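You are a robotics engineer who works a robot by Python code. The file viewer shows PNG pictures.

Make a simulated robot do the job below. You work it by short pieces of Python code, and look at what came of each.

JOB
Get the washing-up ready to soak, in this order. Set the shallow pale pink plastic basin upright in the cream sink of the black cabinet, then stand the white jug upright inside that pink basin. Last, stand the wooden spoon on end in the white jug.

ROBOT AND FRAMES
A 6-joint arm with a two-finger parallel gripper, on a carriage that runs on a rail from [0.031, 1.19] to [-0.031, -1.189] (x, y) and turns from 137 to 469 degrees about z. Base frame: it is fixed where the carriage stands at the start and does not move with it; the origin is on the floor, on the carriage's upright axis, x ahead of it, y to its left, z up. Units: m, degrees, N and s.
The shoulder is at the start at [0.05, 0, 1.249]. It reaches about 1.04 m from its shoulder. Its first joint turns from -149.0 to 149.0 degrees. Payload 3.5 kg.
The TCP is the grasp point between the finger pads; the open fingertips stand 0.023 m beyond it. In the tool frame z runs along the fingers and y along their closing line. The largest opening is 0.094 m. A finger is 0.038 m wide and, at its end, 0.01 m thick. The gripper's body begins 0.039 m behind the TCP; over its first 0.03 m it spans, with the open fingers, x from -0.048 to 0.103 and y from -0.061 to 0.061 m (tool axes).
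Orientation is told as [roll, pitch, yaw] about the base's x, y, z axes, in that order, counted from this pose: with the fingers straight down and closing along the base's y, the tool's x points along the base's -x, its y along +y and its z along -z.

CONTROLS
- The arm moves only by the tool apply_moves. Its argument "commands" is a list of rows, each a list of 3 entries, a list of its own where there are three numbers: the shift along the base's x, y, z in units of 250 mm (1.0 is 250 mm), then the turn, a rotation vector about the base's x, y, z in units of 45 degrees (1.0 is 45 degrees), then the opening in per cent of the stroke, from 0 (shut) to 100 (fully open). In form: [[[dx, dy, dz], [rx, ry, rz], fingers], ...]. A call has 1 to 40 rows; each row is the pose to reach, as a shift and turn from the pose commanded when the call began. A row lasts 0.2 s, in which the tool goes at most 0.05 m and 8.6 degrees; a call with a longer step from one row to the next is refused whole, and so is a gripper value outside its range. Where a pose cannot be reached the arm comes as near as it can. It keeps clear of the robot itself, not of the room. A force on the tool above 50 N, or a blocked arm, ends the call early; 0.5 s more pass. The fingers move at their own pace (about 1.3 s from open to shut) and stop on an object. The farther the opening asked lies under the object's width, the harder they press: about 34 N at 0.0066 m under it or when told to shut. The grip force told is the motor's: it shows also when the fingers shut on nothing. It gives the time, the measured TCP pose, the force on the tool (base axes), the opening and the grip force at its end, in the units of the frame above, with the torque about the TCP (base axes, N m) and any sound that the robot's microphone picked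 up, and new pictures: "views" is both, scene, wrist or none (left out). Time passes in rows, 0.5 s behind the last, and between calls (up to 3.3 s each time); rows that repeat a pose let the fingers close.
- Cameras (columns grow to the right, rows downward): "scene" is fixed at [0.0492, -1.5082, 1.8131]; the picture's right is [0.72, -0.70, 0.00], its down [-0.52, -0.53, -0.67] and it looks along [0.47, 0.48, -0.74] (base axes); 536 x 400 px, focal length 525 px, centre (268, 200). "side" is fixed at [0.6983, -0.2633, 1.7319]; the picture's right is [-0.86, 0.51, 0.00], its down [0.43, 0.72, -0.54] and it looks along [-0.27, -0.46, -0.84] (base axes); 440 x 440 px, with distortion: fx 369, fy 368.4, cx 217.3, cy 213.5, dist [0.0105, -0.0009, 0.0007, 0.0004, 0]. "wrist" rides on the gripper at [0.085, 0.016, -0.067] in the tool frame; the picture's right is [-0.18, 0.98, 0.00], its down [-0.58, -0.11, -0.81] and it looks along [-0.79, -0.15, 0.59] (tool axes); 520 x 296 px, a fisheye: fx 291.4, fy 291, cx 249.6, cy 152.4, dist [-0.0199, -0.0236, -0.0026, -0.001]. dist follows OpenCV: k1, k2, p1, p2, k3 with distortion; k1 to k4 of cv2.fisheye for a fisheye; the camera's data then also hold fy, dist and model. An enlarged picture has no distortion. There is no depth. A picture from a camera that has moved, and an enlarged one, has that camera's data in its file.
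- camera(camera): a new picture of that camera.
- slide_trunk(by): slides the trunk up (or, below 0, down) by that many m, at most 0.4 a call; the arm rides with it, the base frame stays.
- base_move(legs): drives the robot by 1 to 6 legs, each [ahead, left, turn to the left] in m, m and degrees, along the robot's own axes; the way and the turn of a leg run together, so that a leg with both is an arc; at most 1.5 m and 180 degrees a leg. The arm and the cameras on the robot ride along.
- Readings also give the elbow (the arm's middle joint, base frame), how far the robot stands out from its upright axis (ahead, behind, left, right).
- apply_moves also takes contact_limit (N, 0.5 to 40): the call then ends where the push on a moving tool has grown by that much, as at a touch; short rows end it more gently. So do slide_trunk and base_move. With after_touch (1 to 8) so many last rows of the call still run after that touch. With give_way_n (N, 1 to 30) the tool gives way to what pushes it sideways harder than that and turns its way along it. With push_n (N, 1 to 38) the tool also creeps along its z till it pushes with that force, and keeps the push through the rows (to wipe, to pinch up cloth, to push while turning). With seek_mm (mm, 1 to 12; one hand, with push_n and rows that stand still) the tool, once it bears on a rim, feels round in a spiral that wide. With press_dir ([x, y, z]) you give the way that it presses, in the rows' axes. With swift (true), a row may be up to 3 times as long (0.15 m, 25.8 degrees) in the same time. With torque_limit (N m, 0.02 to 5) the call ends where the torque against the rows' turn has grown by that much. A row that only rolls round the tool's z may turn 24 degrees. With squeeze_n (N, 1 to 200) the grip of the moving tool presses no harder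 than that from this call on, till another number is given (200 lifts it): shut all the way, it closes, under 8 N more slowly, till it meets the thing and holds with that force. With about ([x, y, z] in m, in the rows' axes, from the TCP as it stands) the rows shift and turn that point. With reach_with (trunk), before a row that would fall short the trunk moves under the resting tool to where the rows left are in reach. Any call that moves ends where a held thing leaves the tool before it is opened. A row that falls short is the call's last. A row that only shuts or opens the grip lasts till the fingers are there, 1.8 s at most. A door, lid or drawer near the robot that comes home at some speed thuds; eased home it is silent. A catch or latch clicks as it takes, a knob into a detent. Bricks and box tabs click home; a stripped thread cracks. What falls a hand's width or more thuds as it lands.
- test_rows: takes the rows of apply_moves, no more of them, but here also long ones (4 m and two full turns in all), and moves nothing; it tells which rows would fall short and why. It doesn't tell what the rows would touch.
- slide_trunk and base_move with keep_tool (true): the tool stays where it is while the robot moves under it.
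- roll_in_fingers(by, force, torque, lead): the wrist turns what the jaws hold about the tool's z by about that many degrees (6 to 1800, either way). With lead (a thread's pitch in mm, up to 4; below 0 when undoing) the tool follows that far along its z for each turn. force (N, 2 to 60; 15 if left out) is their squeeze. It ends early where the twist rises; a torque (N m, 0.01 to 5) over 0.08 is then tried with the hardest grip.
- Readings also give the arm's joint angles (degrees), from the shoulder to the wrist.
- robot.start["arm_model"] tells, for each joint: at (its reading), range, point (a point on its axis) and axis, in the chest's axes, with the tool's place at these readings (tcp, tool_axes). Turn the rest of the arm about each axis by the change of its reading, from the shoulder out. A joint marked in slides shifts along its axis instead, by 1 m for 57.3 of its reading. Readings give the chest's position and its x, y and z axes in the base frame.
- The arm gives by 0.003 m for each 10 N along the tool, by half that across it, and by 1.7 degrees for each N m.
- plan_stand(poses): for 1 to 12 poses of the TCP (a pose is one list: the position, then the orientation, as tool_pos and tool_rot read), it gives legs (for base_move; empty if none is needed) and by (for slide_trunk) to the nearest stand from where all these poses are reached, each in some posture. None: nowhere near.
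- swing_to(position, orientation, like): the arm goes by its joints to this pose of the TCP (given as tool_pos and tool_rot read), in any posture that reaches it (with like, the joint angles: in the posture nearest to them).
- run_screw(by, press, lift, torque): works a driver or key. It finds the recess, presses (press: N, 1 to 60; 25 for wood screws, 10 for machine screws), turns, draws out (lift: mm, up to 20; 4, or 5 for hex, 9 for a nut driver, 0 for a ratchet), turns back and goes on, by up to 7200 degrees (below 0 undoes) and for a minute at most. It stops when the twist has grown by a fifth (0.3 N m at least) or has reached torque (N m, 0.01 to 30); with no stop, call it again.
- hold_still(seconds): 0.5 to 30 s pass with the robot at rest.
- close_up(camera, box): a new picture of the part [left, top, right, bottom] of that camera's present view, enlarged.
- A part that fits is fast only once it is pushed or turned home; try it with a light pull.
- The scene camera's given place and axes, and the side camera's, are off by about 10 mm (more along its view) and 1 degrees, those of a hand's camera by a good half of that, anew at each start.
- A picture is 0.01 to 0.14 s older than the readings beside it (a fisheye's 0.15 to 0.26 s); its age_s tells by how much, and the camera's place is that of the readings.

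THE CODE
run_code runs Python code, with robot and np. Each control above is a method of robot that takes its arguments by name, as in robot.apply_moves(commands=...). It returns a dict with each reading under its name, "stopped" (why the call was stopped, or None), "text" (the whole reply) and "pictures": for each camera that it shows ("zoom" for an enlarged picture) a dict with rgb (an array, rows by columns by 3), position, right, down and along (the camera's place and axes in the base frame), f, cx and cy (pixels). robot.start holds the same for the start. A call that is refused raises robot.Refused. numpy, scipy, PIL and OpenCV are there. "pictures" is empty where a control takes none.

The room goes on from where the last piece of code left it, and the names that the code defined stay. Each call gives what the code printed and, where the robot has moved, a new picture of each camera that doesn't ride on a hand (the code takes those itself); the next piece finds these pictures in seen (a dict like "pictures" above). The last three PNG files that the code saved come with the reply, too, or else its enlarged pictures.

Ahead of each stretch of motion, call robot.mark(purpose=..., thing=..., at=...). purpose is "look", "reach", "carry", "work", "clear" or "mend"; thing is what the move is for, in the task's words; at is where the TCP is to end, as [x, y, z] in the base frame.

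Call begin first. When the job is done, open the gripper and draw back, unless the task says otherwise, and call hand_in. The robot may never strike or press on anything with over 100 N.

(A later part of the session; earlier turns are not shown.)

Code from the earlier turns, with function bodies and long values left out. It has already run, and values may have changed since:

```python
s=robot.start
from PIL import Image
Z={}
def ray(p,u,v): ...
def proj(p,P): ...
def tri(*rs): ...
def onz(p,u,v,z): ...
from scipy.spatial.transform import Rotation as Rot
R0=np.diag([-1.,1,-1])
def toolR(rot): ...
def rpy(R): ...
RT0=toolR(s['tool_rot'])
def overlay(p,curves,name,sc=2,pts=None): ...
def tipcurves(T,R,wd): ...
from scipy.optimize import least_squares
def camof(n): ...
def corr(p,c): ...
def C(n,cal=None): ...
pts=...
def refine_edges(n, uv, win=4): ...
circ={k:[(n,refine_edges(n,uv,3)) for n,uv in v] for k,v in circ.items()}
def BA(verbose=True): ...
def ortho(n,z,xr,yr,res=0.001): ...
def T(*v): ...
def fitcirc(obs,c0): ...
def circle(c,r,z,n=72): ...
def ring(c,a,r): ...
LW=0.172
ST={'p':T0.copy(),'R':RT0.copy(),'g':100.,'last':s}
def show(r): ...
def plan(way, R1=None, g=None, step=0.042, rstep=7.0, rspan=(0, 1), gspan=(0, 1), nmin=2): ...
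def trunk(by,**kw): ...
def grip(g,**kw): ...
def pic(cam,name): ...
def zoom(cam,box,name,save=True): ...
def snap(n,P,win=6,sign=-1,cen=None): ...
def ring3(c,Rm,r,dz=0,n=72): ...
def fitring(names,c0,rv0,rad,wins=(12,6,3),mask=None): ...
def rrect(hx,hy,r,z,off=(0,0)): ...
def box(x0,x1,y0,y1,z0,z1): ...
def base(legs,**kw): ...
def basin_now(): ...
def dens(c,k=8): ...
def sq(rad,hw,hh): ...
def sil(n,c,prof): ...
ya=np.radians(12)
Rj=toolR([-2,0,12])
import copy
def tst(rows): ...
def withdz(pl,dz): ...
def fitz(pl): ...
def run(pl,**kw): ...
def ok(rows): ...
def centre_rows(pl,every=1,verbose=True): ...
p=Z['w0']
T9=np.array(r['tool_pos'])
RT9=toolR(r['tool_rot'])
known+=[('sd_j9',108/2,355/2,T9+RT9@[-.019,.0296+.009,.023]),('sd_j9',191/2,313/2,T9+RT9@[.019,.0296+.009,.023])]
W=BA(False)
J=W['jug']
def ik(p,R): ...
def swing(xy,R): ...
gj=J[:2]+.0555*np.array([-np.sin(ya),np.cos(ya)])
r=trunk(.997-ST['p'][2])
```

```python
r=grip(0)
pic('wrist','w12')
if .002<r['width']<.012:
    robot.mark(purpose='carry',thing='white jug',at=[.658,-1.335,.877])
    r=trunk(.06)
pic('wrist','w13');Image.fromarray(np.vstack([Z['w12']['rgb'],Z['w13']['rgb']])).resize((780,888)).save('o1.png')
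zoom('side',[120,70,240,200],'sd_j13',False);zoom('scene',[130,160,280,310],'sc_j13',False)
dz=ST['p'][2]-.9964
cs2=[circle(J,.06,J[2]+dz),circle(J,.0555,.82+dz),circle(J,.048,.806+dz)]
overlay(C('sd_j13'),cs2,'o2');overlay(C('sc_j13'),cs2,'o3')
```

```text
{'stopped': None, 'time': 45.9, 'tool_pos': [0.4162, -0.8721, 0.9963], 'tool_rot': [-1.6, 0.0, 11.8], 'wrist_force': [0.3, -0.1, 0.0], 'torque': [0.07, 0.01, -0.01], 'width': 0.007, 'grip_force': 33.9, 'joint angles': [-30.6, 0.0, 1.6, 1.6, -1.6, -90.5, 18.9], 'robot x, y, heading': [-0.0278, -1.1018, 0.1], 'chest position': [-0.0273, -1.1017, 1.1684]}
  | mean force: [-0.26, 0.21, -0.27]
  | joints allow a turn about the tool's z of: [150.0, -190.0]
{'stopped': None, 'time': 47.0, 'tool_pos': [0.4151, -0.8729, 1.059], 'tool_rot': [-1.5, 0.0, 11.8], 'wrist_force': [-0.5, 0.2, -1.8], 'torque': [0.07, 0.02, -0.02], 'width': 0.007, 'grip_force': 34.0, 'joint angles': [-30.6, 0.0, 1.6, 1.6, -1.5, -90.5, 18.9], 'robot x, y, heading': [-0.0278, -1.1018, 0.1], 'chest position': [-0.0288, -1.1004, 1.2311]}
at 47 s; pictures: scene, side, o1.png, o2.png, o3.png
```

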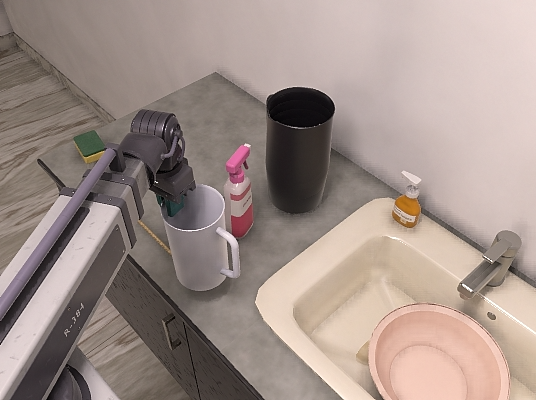

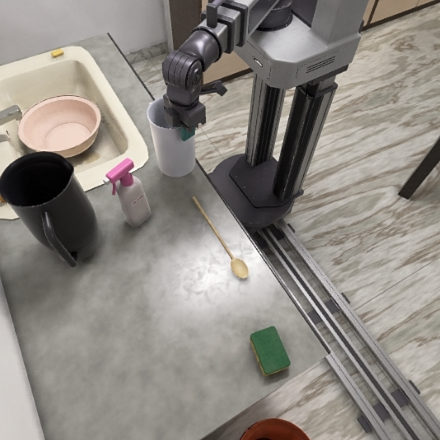

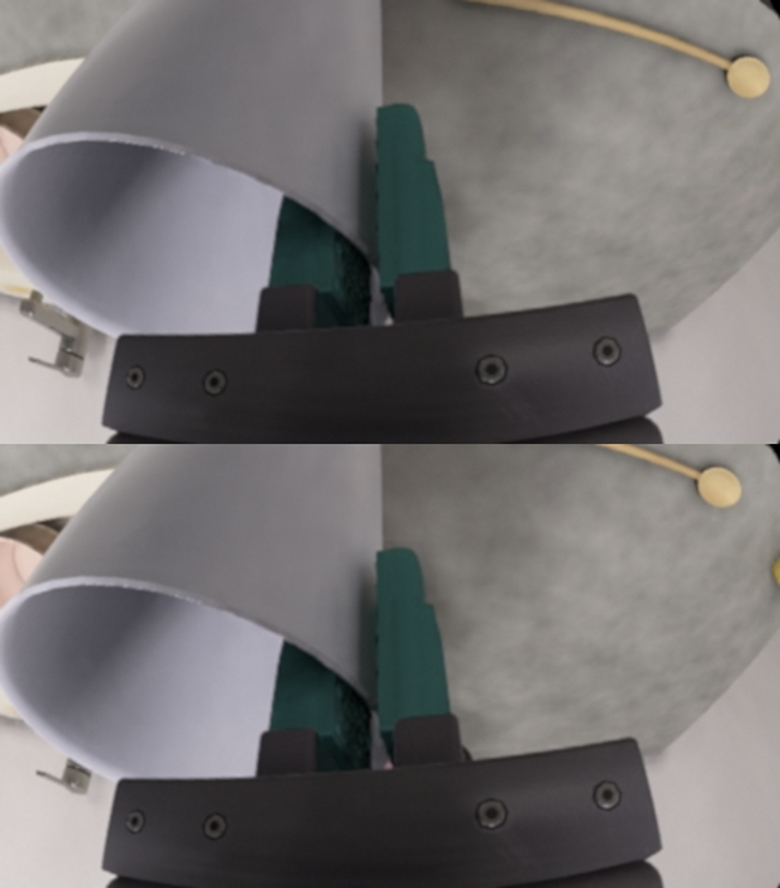

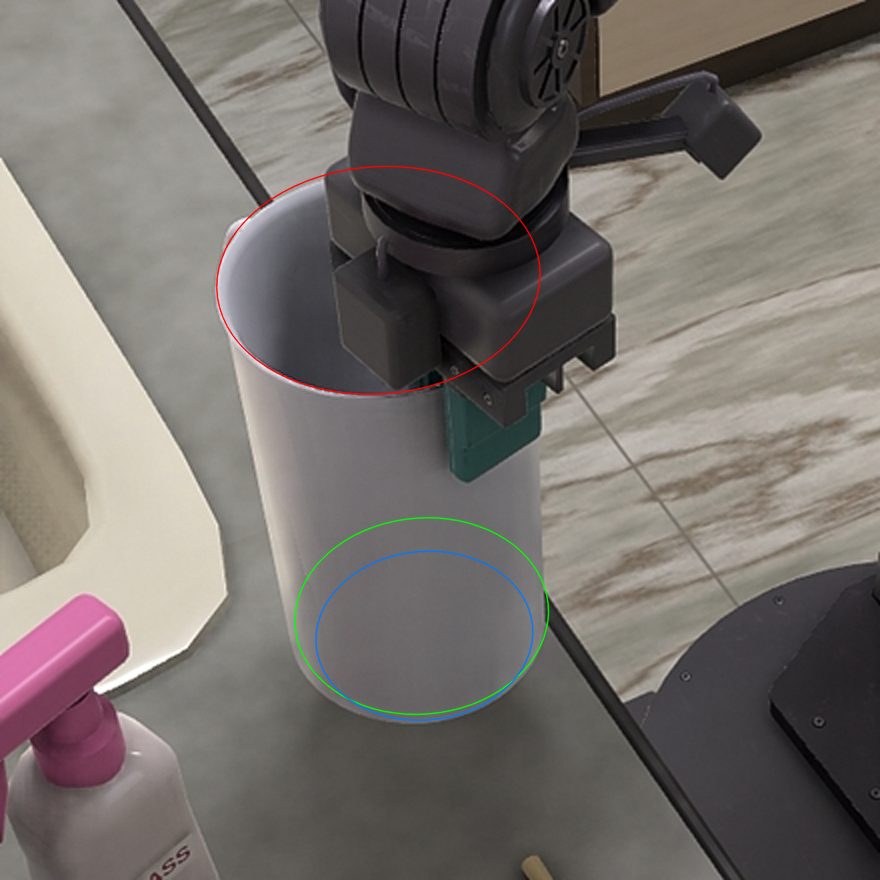

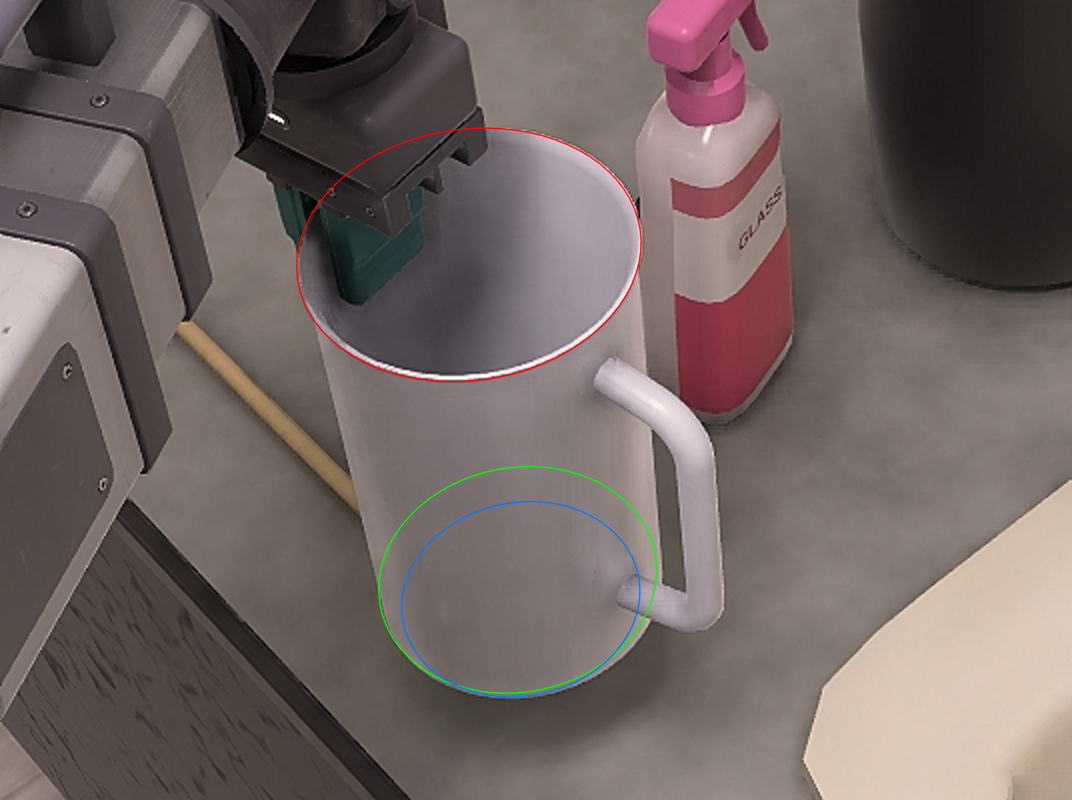

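```python
print('basin floor',fitcirc([('sc_b8',[(486/2,700/2),(505/2,630/2),(550/2,592/2),(610/2,581/2),(690/2,601/2),(760/2,660/2),(795/2,745/2)]),('sd_b8',[(232/2,580/2),(250/2,535/2),(300/2,497/2),(370/2,481/2),(430/2,492/2),(462/2,527/2)])],[.67,-1.39,.69,.083]))
cJ=np.array([J[0],J[1],J[2]+dz]);RJ=Rot.from_euler('x',-.5,degrees=True).as_matrix()
cJt=ST['R'].T@(cJ-ST['p']);RJt=ST['R'].T@RJ
R1=toolR([-1.2,0,12]);tp=np.array([.667,-1.387,0])-R1@cJt
robot.mark(purpose='carry',thing='white jug',at=[float(tp[0]),float(tp[1]),.876])
r=swing(tp[:2],R1)
def jug_now(): return ST['p']+ST['R']@cJt,ST['R']@RJt
cJ,RJ=jug_now();print(cJ,RJ[:,2])
cs2=[ring3(cJ,RJ,.06),ring3(cJ,RJ,.0555,-.195),circle(cJ,.05,.684)]
zoom('scene',[330,200,536,400],'sc_j14',False);zoom('side',[0,10,170,180],'sd_j14',False)
overlay(C('sc_j14'),cs2,'o1');overlay(C('sd_j14'),cs2,'o2')
```

```text
basin floor (array([ 0.6714, -1.3878,  0.6823,  0.0842]), np.float64(0.0013253624547322485))
to [ 0.6552 -1.3326  1.0591] [ 19.9   0.    7.8   7.8  -1.  -89.4 -31.8]
{'stopped': None, 'time': 49.4, 'tool_pos': [0.6545, -1.333, 1.0589], 'tool_rot': [-1.2, -0.2, 12.1], 'wrist_force': [0.6, 0.1, -2.1], 'torque': [0.05, 0.05, 0.0], 'width': 0.007, 'grip_force': 34.0, 'joint angles': [20.1, 0.0, 7.8, 7.8, -0.9, -89.2, -32.0], 'robot x, y, heading': [-0.0278, -1.1018, 0.1], 'chest position': [-0.0279, -1.1008, 1.2291]}
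[ 0.6664 -1.3874  1.0763] [ 0.0012 -0.0053  1.    ]
at 49 s; pictures: scene, side, o1.png, o2.png
```

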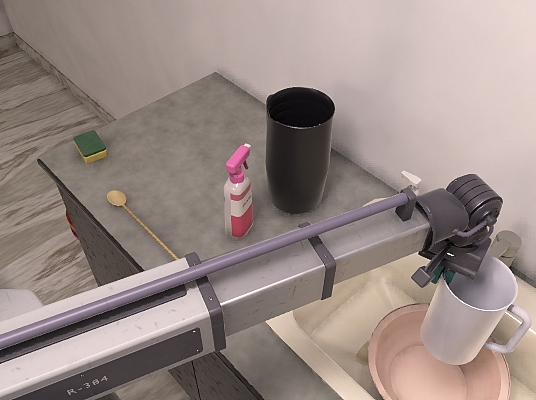

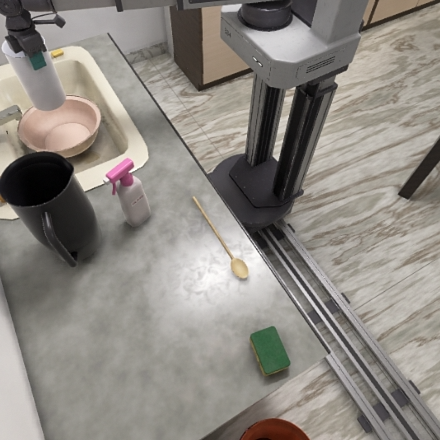

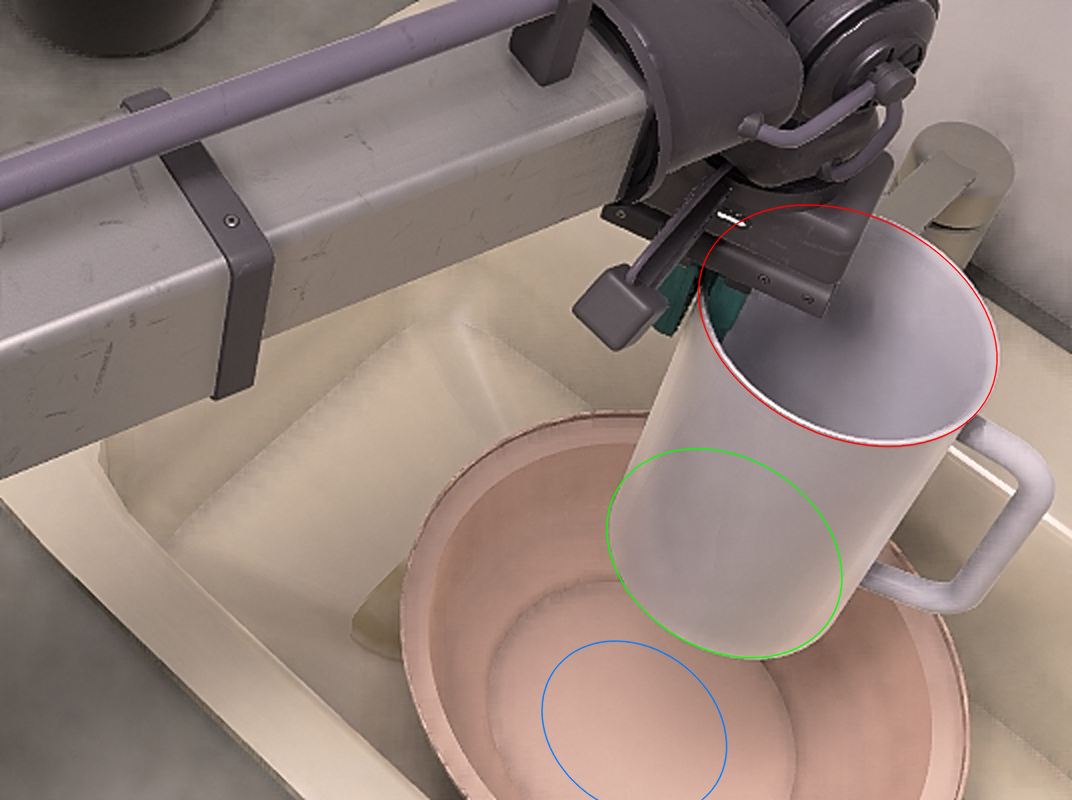

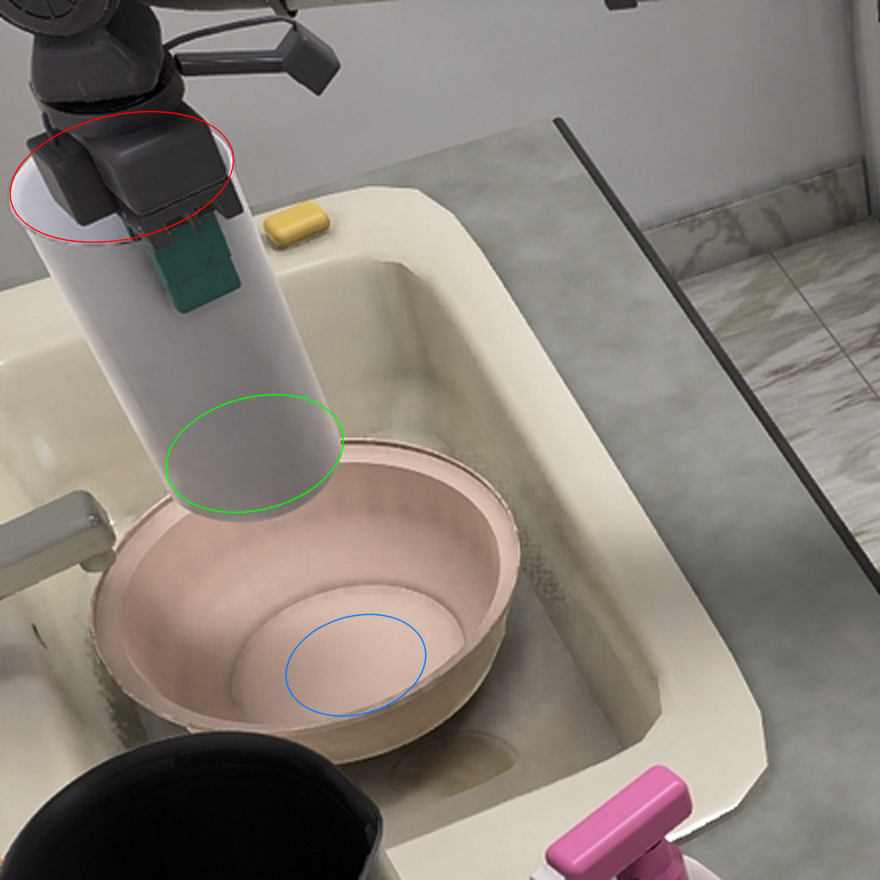

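```python
r=trunk(-.165)
if not r['stopped']: r=trunk(-.03,contact_limit=3)
ST.update(p=np.array(r['tool_pos']),R=toolR(r['tool_rot']))
cJ,RJ=jug_now();print(cJ,RJ[:,2],'bottom',cJ[2]-.2085)
cs2=[ring3(cJ,RJ,.06),ring3(cJ,RJ,.0555,-.195)]
zoom('scene',[330,200,536,400],'sc_j15',False);zoom('side',[0,10,170,180],'sd_j15',False)
overlay(C('sc_j15'),cs2,'o1');overlay(C('sd_j15'),cs2,'o2')
```

```text
{'stopped': None, 'time': 51.6, 'tool_pos': [0.6546, -1.3324, 0.8919], 'tool_rot': [-1.2, -0.1, 12.1], 'wrist_force': [0.0, 0.2, -1.2], 'torque': [0.09, 0.0, 0.01], 'width': 0.007, 'grip_force': 33.7, 'joint angles': [20.0, 0.0, 7.8, 7.8, -0.9, -89.3, -31.9], 'robot x, y, heading': [-0.0278, -1.1018, 0.1], 'chest position': [-0.0277, -1.102, 1.0635]}
{'stopped': 'the force on the tool changed by as much as was asked; the commanded pose is now the measured one', 'time': 53.5, 'tool_pos': [0.6567, -1.3321, 0.8765], 'tool_rot': [-1.1, -0.1, 12.1], 'wrist_force': [0.0, 0.4, -1.1], 'torque': [0.09, -0.04, -0.03], 'width': 0.007, 'grip_force': 33.4, 'joint angles': [20.0, 0.0, 7.8, 7.8, -0.9, -89.3, -31.9], 'robot x, y, heading': [-0.0278, -1.1019, 0.1], 'chest position': [-0.0282, -1.102, 1.0487]}
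  | stopped: the force on the tool changed by as much as was asked; the commanded pose is now the measured one
[ 0.6686 -1.3865  0.8938] [ 0.0032 -0.0066  1.    ] bottom 0.6852879802160167
at 54 s; pictures: scene, side, o1.png, o2.png
```

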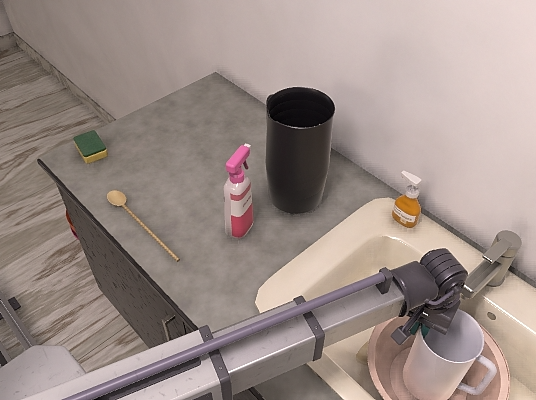

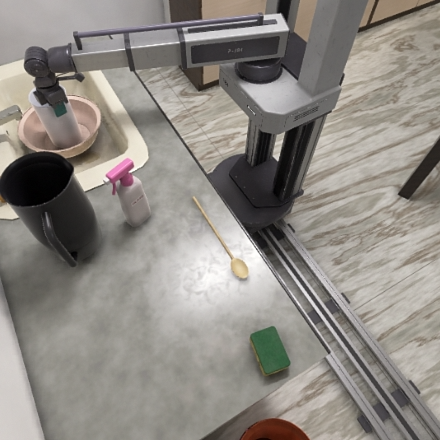

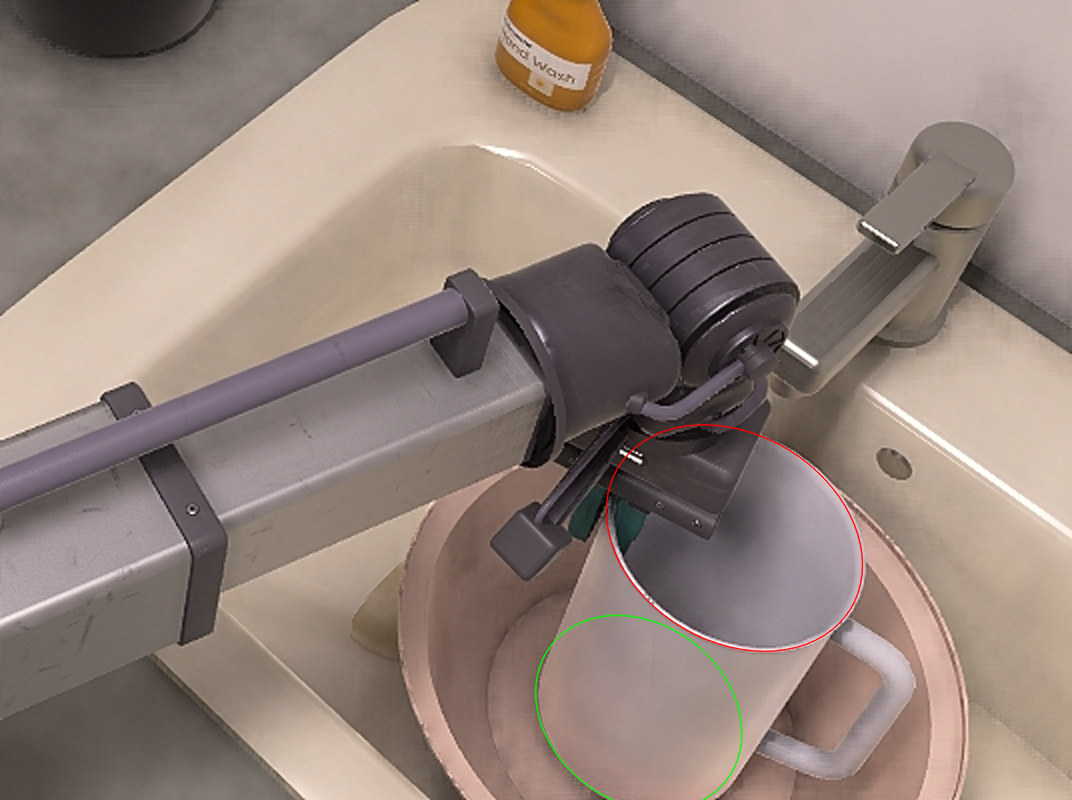

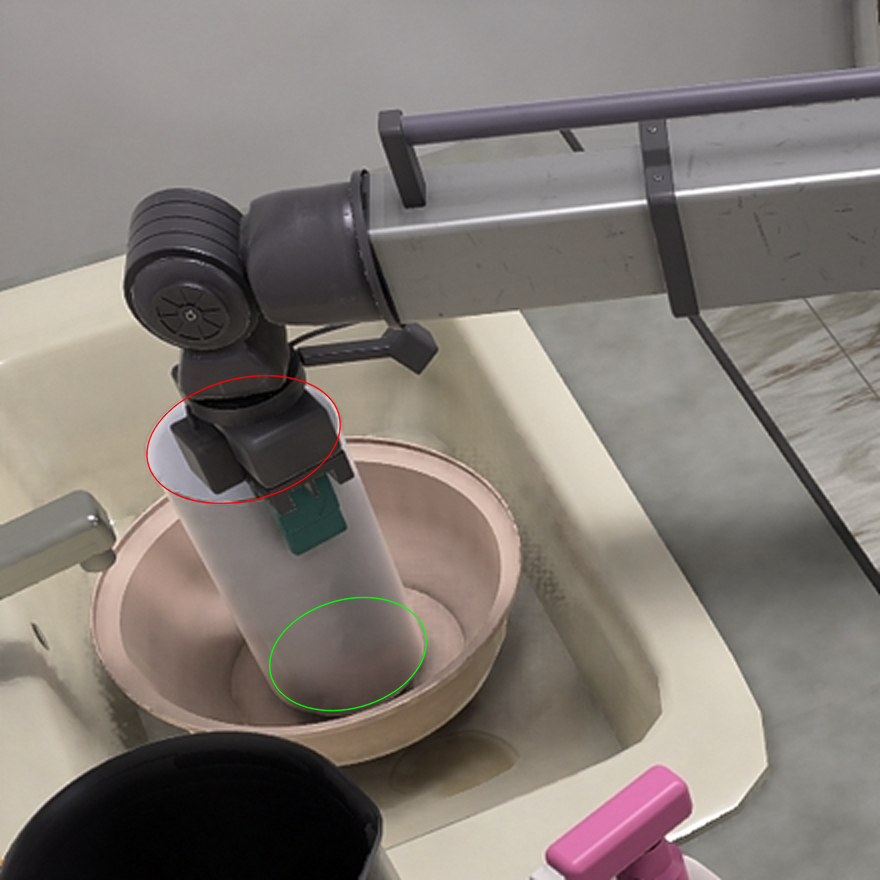

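```python
zoom('scene',[95,175,215,270],'sc_sp',False)
robot.mark(purpose='clear',thing='white jug',at=[.656,-1.332,.947])
r=grip(45)
if r['width']>.035: r=trunk(.07)
zoom('scene',[330,200,536,400],'sc_j16',False);zoom('side',[0,10,170,180],'sd_j16',False)
overlay(C('sc_j16'),cs2,'o1')
zoom('side',[175,185,275,290],'sd_sp',False)
tipP=onz(C('sd_sp'),88,50,.811);neckP=onz(C('sd_sp'),252,308,.813);print(tipP,neckP)
overlay(C('sc_sp'),[np.array([tipP,neckP])],'o2');overlay(C('sd_sp'),[np.array([tipP,neckP])],'o3')
```

```text
{'stopped': None, 'time': 54.5, 'tool_pos': [0.6569, -1.3318, 0.876], 'tool_rot': [-1.2, -0.2, 12.1], 'wrist_force': [0.5, 0.3, 0.5], 'torque': [0.01, 0.02, 0.03], 'width': 0.0419, 'grip_force': 0.1, 'joint angles': [20.0, 0.0, 7.8, 7.8, -0.9, -89.2, -31.9], 'robot x, y, heading': [-0.0278, -1.1018, 0.1], 'chest position': [-0.0281, -1.1017, 1.0483]}
  | mean force: [0.13, -0.13, 0.16]
  | joints allow a turn about the tool's z of: [200.0, -140.0]
{'stopped': None, 'time': 55.7, 'tool_pos': [0.6573, -1.3328, 0.9469], 'tool_rot': [-1.2, -0.2, 12.1], 'wrist_force': [-0.6, -0.2, 0.1], 'torque': [-0.03, 0.0, -0.02], 'width': 0.0419, 'grip_force': 0.1, 'joint angles': [20.0, 0.0, 7.8, 7.8, -0.9, -89.2, -31.9], 'robot x, y, heading': [-0.0278, -1.1018, 0.1], 'chest position': [-0.0266, -1.1007, 1.12]}
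[ 0.4287 -0.8323  0.811 ] [ 0.4366 -0.5992  0.813 ]
at 56 s; pictures: scene, side, o1.png, o2.png, o3.png
```

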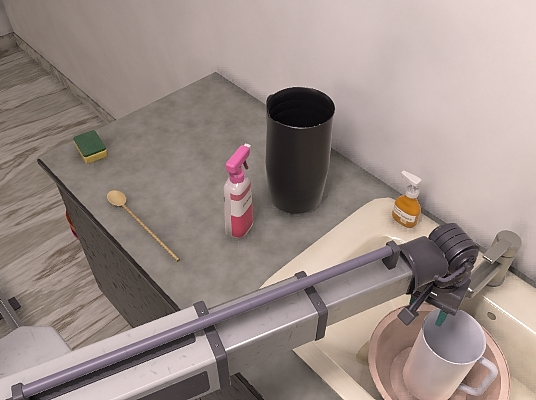

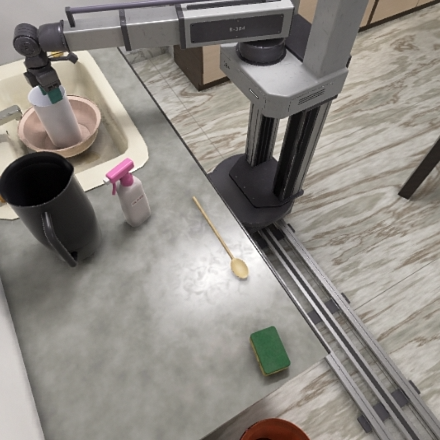

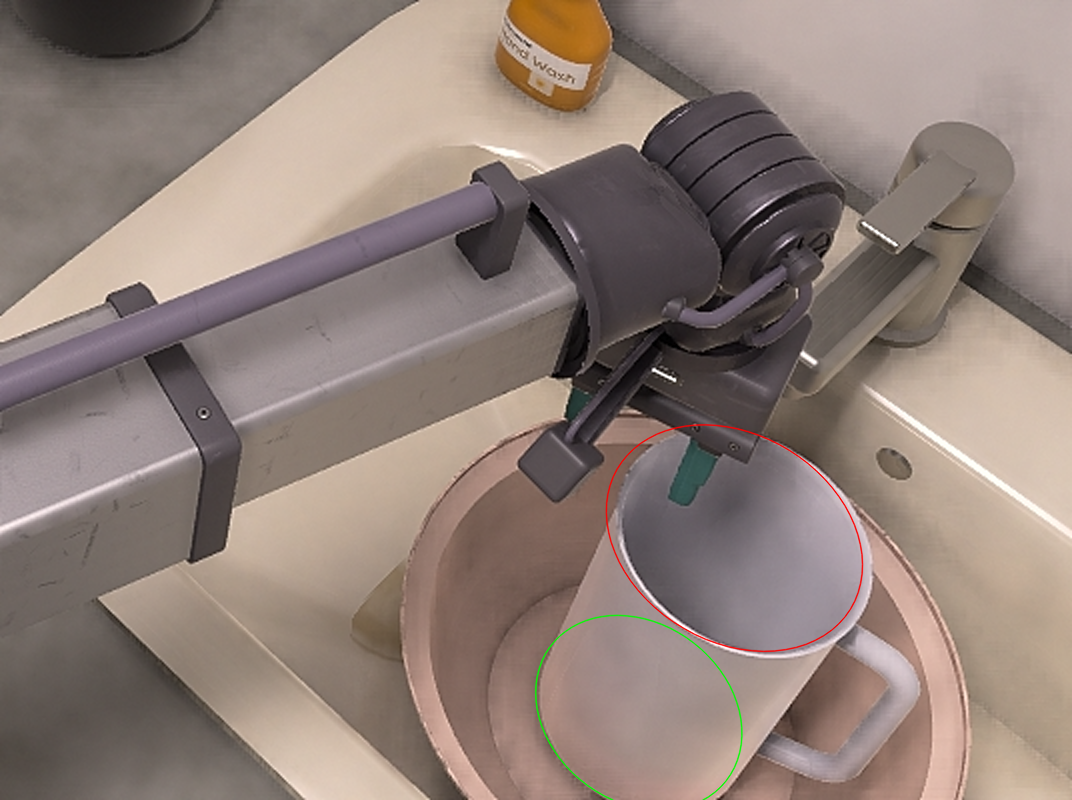

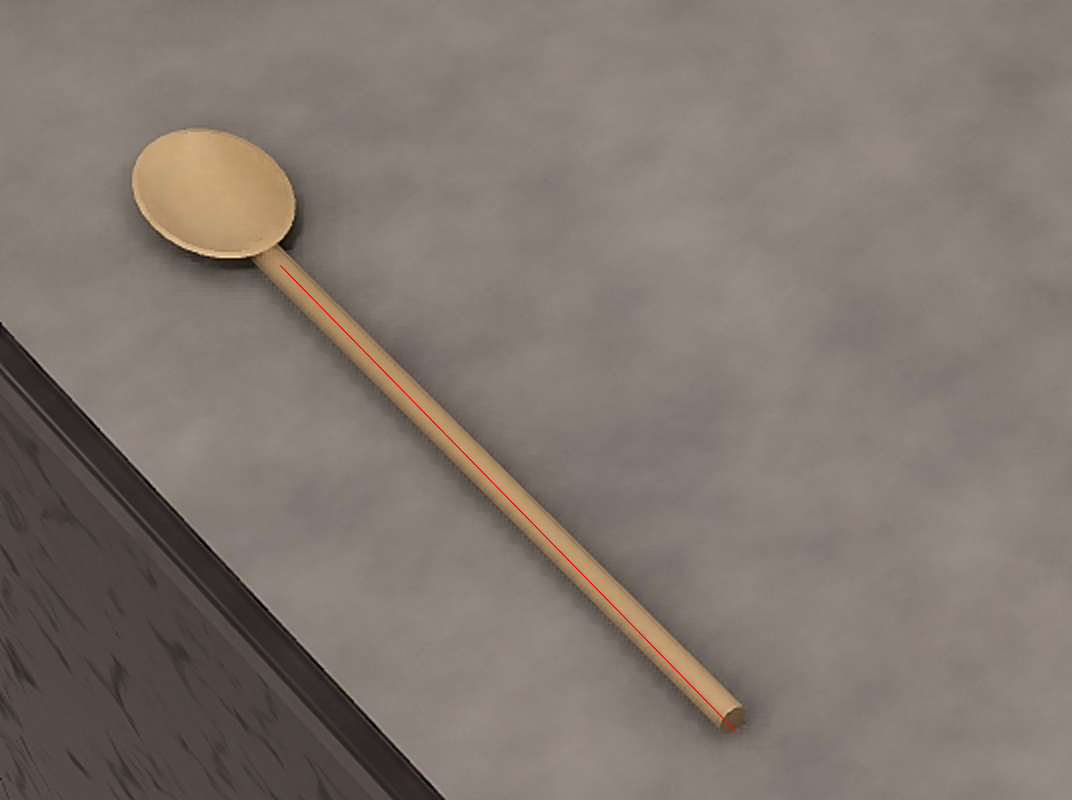

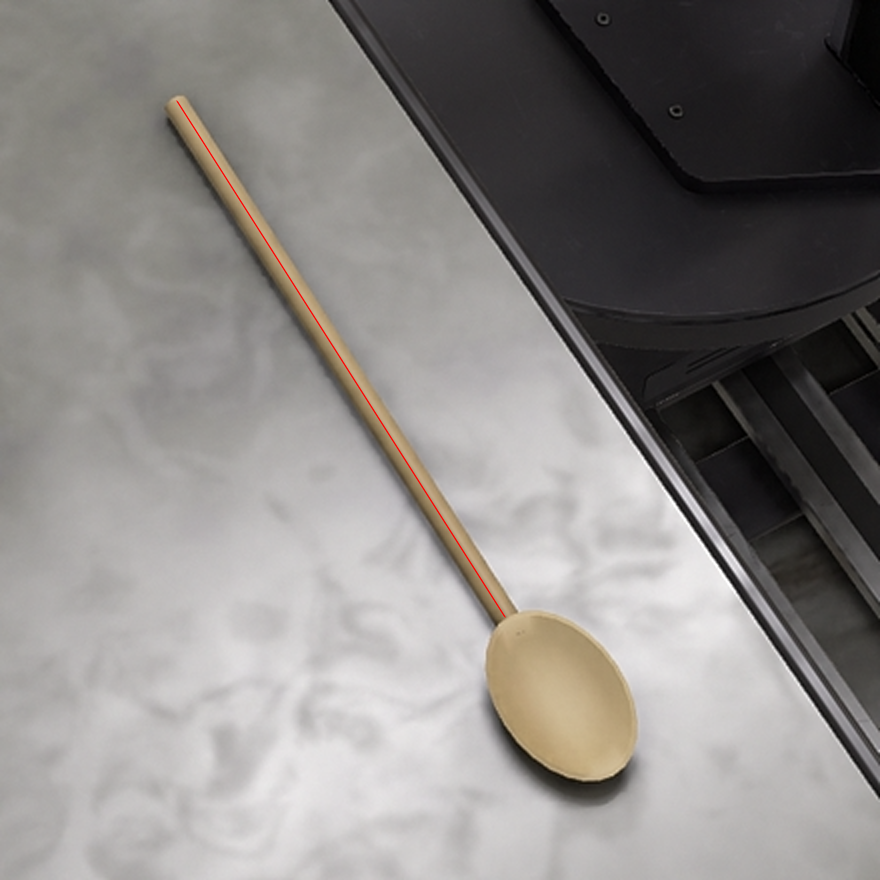

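```python
tipP,e=T(('sc_sp',366.5,359.5),('sd_sp',87,51));print(tipP,e)
neckP=onz(C('sd_sp'),253,308.5,.8135);dsp=(neckP-tipP)/np.linalg.norm(neckP-tipP);print(neckP,dsp)
print('bottle head rear',T(('scene',231,166),('side',130,162)),'base',onz(C('scene'),238,237,.806),onz(C('side'),150,216,.806),onz(C('side'),140,225,.806))
gs=tipP+dsp*.032;ysp=np.degrees(np.arctan2(dsp[1],dsp[0]));print(gs,ysp)
ST.update(p=np.array([.657,-1.3324,.947]),R=toolR([-1.2,-.2,12.1]))
Rsp=toolR([0,0,ysp])
pl=plan([(.51,-1.06),gs[:2]],Rsp,step=.04,rspan=(0.05,.95))
hand=np.array([[x,y,z] for x in(-.022,.022) for y in(-.061,.061) for z in(-.039,-.09)]+[[-.048,y,z] for y in(-.016,.016) for z in (-.04,-.08)]+[[x,y,z] for x in(.07,.103) for y in(0,.032) for z in(-.05,-.085)]+[[x,y,.023] for x in(-.019,.019) for y in(-.035,.035)])
def clear_bottle(P):
    d=np.maximum(np.hypot(P[:,0]-.607,P[:,1]+.853)-.05,0);h=np.maximum(P[:,2]-1.05,0);return np.hypot(d,h).min()
print(len(pl['rows']),np.round([clear_bottle(q+hand@R_.T) for q,R_ in zip(pl['Q'],pl['Rs'])],3))
print([float(round(dz,4)) for dz in np.arange(-.005,.0051,.0005) if ok([[[0,0,dz/.25],[0,0,0],45]])])
print(tst(pl['rows']));plc=centre_rows(pl,every=2)
```

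```text
[ 0.4302 -0.8303  0.8133] [0.0003 0.0003]
[ 0.4363 -0.5984  0.8135] [0.0265 0.9996 0.0008]
bottle head rear (array([ 0.578 , -0.8614,  1.0378]), array([0.0014, 0.0014])) base [ 0.5801 -0.8705  0.806 ] [ 0.5699 -0.8416  0.806 ] [ 0.6079 -0.8288  0.806 ]
[ 0.431  -0.7983  0.8133] 88.47939863276811
18 [0.367 0.36  0.34  0.307 0.274 0.244 0.217 0.193 0.168 0.14  0.117 0.094
 0.075 0.06  0.044 0.047 0.058 0.066 0.07 ]
[-0.003, -0.0025, -0.002, -0.0015, -0.001, -0.0005, -0.0, 0.0005, 0.001, 0.0015, 0.002, 0.0025]
would fall short: row 16, 17, 18 (row 16: the arm can't take that pose from this posture; short by 0.034 m and 5.0 degrees; another posture of the arm reaches the last pose; with reach_with the robot 
[(2, -3.3, 1.8), (4, -2.0, 3.0), (6, -1.3, 3.8), (8, -2.0, 3.0), (10, -1.8, 3.2), (12, -2.5, 2.5), (14, -4.8, 0.2), (16, -6.0, -1.0), (18, -4.8, 0.2)]
at 56 s; pictures: scene, side
```

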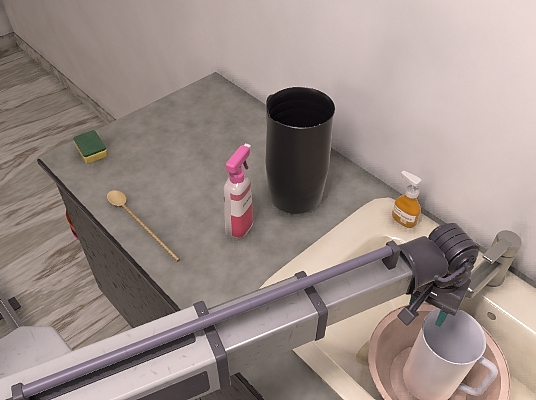

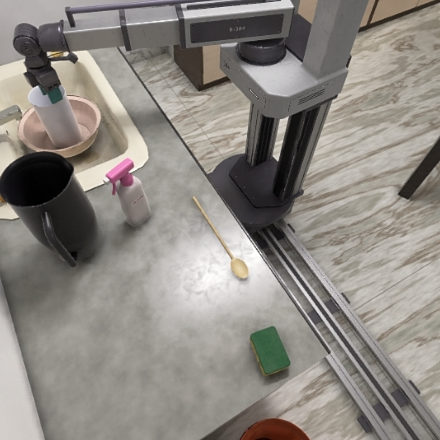

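```python
def blend(a,b,k):
    q=copy.deepcopy(a)
    for x,y in zip(q['rows'],b['rows']): x[0][2]=float(x[0][2]*(1-k)+y[0][2]*k)
    return q
plb=blend(pl,plc,.35);print(tst(plb['rows']))
robot.mark(purpose='reach',thing='wooden spoon',at=[float(gs[0]),float(gs[1]),.831])
r=run(plb);print(ST['p'])
pic('wrist','w17');overlay(C('w17'),[np.linspace(tipP,neckP,10)],'o1')
zoom('scene',[330,200,536,400],'sc_j17');zoom('side',[0,60,110,170],'sd_j17')
```

```text
every row is in reach
{'stopped': None, 'time': 59.2, 'tool_pos': [0.4425, -0.8535, 0.9467], 'tool_rot': [-0.1, 0.3, 84.8], 'wrist_force': [0.1, -1.1, 0.6], 'torque': [-0.02, -0.01, 0.0], 'width': 0.0419, 'grip_force': 0.1, 'joint angles': [-30.4, 0.0, 2.5, 2.5, -0.3, -90.1, -54.3], 'robot x, y, heading': [-0.0278, -1.1018, 0.1], 'chest position': [-0.0274, -1.1019, 1.1184]}
  | out of reach, approached as far as the arm can: row 16 (row 16: the arm can't take that pose from this posture; short by 0.023 m and 3.0 degrees)
  | joints allow a turn about the tool's z of: [220.0, -110.0]
[ 0.4425 -0.8535  0.9467]
at 59 s; pictures: scene, side, o1.png, sc_j17.png, sd_j17.png
```

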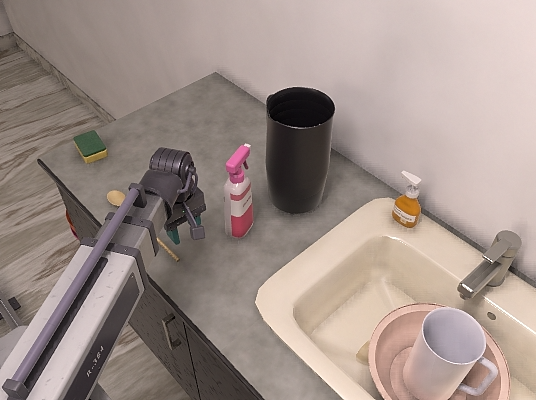

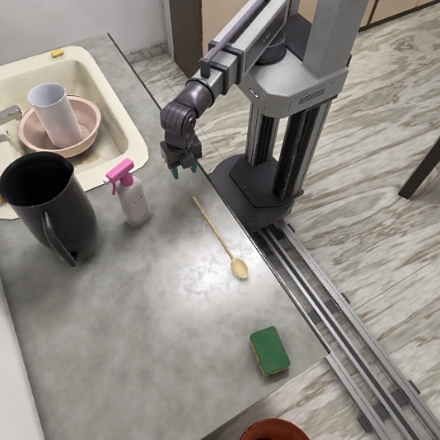

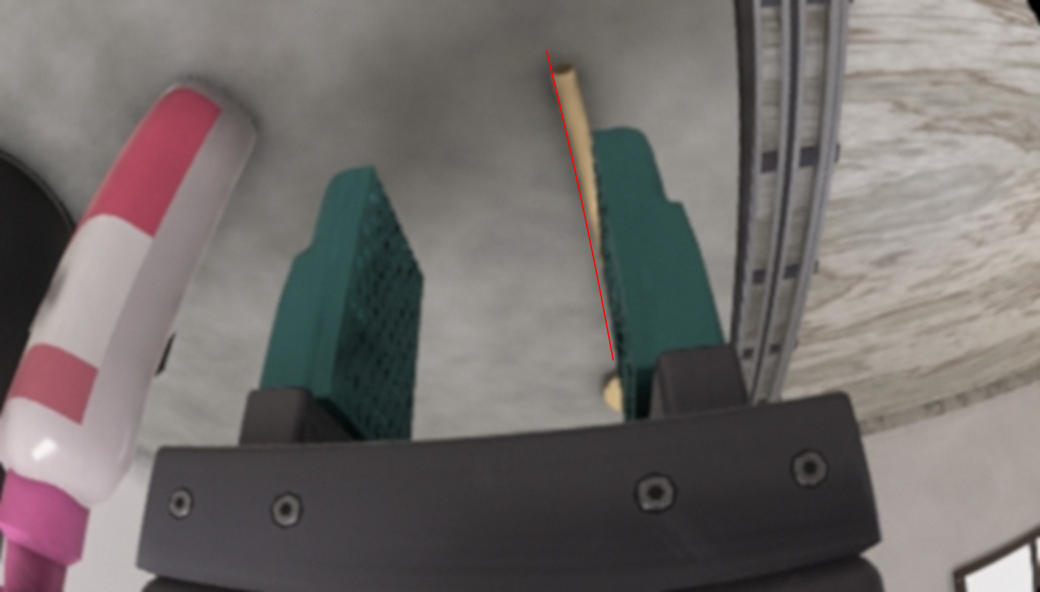

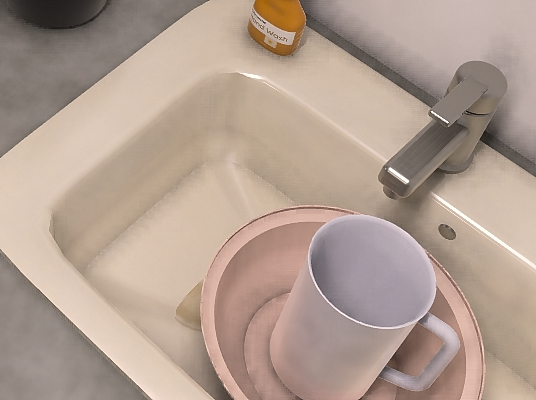

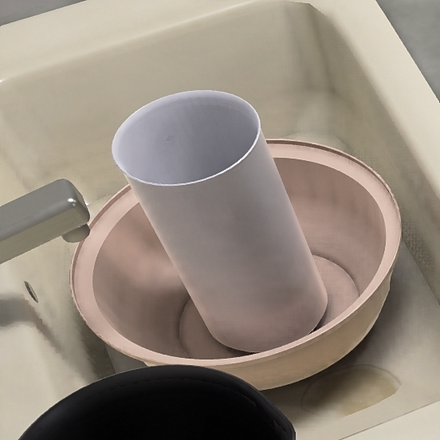

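```python
robot.mark(purpose='reach',thing='wooden spoon',at=[float(gs[0]),float(gs[1]),.831])
r=swing(gs[:2],Rsp)
if not r['stopped'] and np.linalg.norm(ST['p'][:2]-gs[:2])<.005:
    r=trunk(.843-ST['p'][2])
ST.update(p=np.array(r['tool_pos']),R=toolR(r['tool_rot']),g=45.)
pic('wrist','w18');overlay(C('w18'),[np.linspace(tipP,neckP,10)],'o1')
zoom('side',[160,150,250,240],'sd_s18',False);overlay(C('sd_s18'),tipcurves(ST['p'],ST['R'],r['width'])+tipcurves(np.r_[ST['p'][:2],.836],ST['R'],.001),'o2')
```

```text
to [ 0.431  -0.7983  0.9464] [-36.6   0.    3.1   3.1  -0.  -90.  -51.8]
{'stopped': None, 'time': 60.2, 'tool_pos': [0.4318, -0.7986, 0.9469], 'tool_rot': [-0.1, 0.3, 88.2], 'wrist_force': [0.6, 0.0, -0.1], 'torque': [-0.01, -0.03, 0.02], 'width': 0.0419, 'grip_force': 0.0, 'joint angles': [-36.5, 0.0, 3.1, 3.1, -0.3, -90.1, -51.6], 'robot x, y, heading': [-0.0278, -1.1019, 0.1], 'chest position': [-0.0273, -1.1019, 1.1184]}
{'stopped': None, 'time': 61.9, 'tool_pos': [0.4307, -0.7978, 0.8426], 'tool_rot': [-0.1, 0.2, 88.2], 'wrist_force': [-0.1, 0.0, -0.7], 'torque': [-0.02, 0.02, -0.03], 'width': 0.0419, 'grip_force': 0.1, 'joint angles': [-36.4, 0.0, 3.1, 3.1, -0.2, -90.1, -51.6], 'robot x, y, heading': [-0.0278, -1.1018, 0.1], 'chest position': [-0.0283, -1.1007, 1.0156]}
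at 62 s; pictures: scene, side, o1.png, o2.png
```

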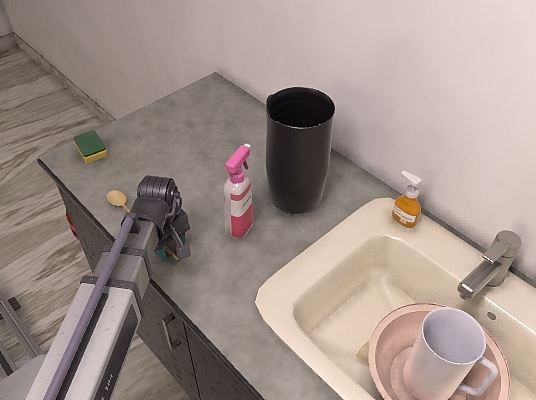

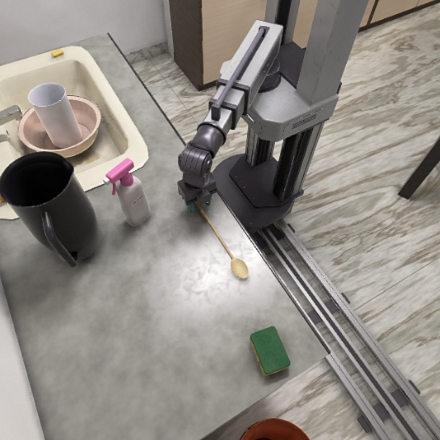

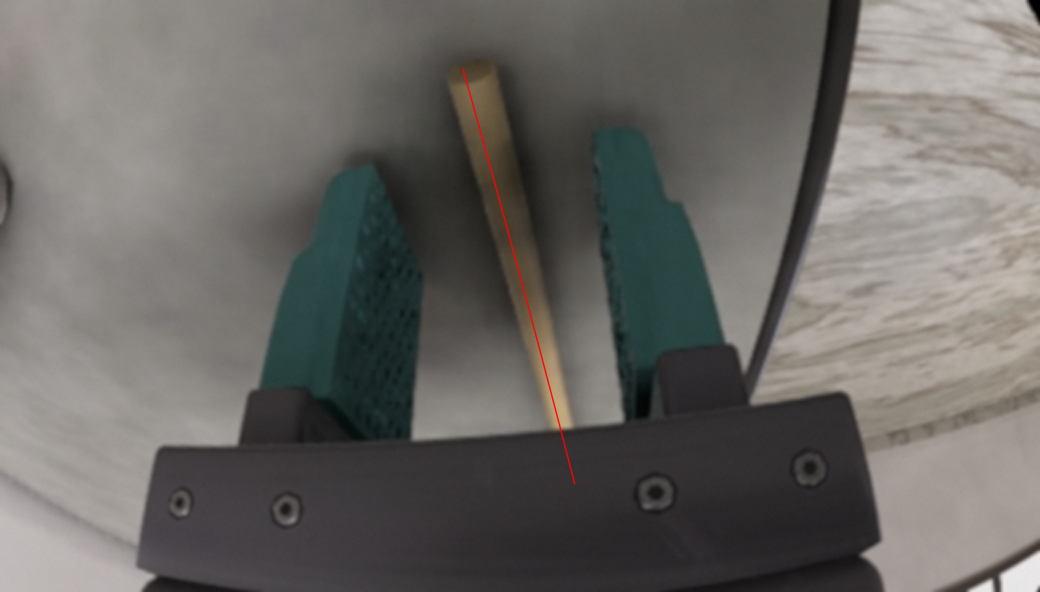

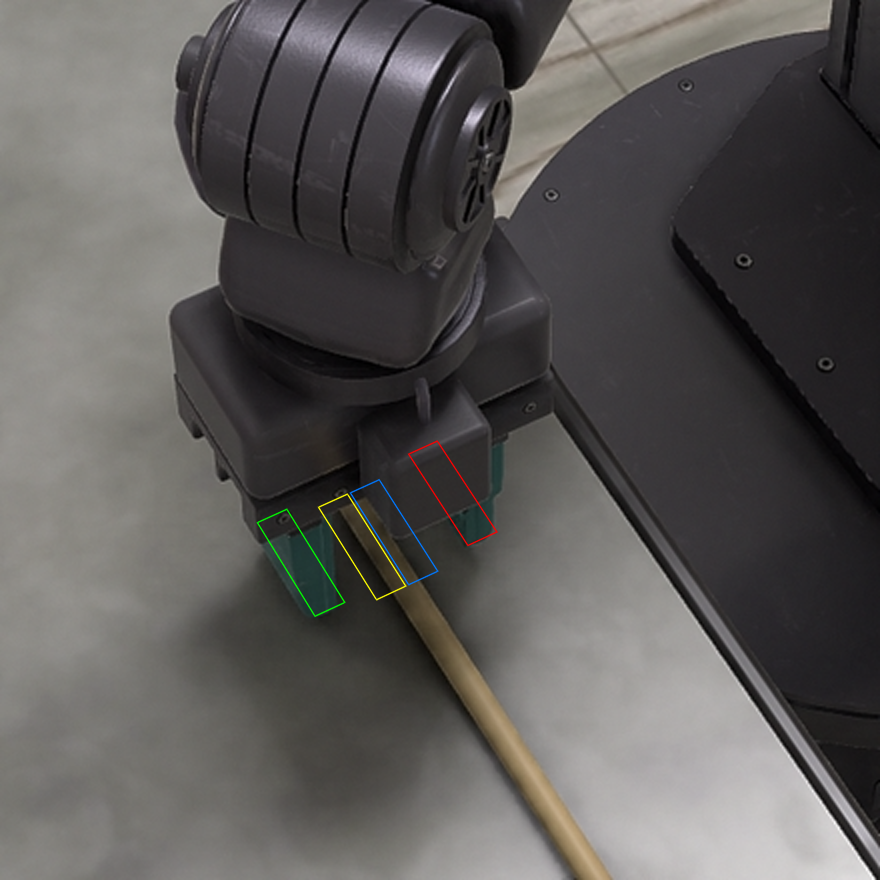

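```python
r=trunk(-.018,contact_limit=3)
ST.update(p=np.array(r['tool_pos']),R=toolR(r['tool_rot']))
pic('wrist','w19');overlay(C('w19'),[np.linspace(tipP,neckP,10)],'o1')
zoom('side',[160,160,250,250],'sd_s19',False);overlay(C('sd_s19'),tipcurves(ST['p'],ST['R'],r['width']),'o2')
```

```text
{'stopped': 'the force on the tool changed by as much as was asked; the commanded pose is now the measured one', 'time': 63.5, 'tool_pos': [0.4306, -0.7973, 0.8332], 'tool_rot': [0.0, 0.1, 88.2], 'wrist_force': [-1.2, -1.9, 30.4], 'torque': [0.12, 0.06, 0.0], 'width': 0.0419, 'grip_force': 0.2, 'joint angles': [-36.4, 0.0, 3.2, 3.2, 0.0, -90.1, -51.6], 'robot x, y, heading': [-0.0278, -1.1019, 0.1], 'chest position': [-0.0287, -1.1023, 1.0051]}
  | stopped: the force on the tool changed by as much as was asked; the commanded pose is now the measured one
at 63 s; pictures: scene, side, o1.png, o2.png
```

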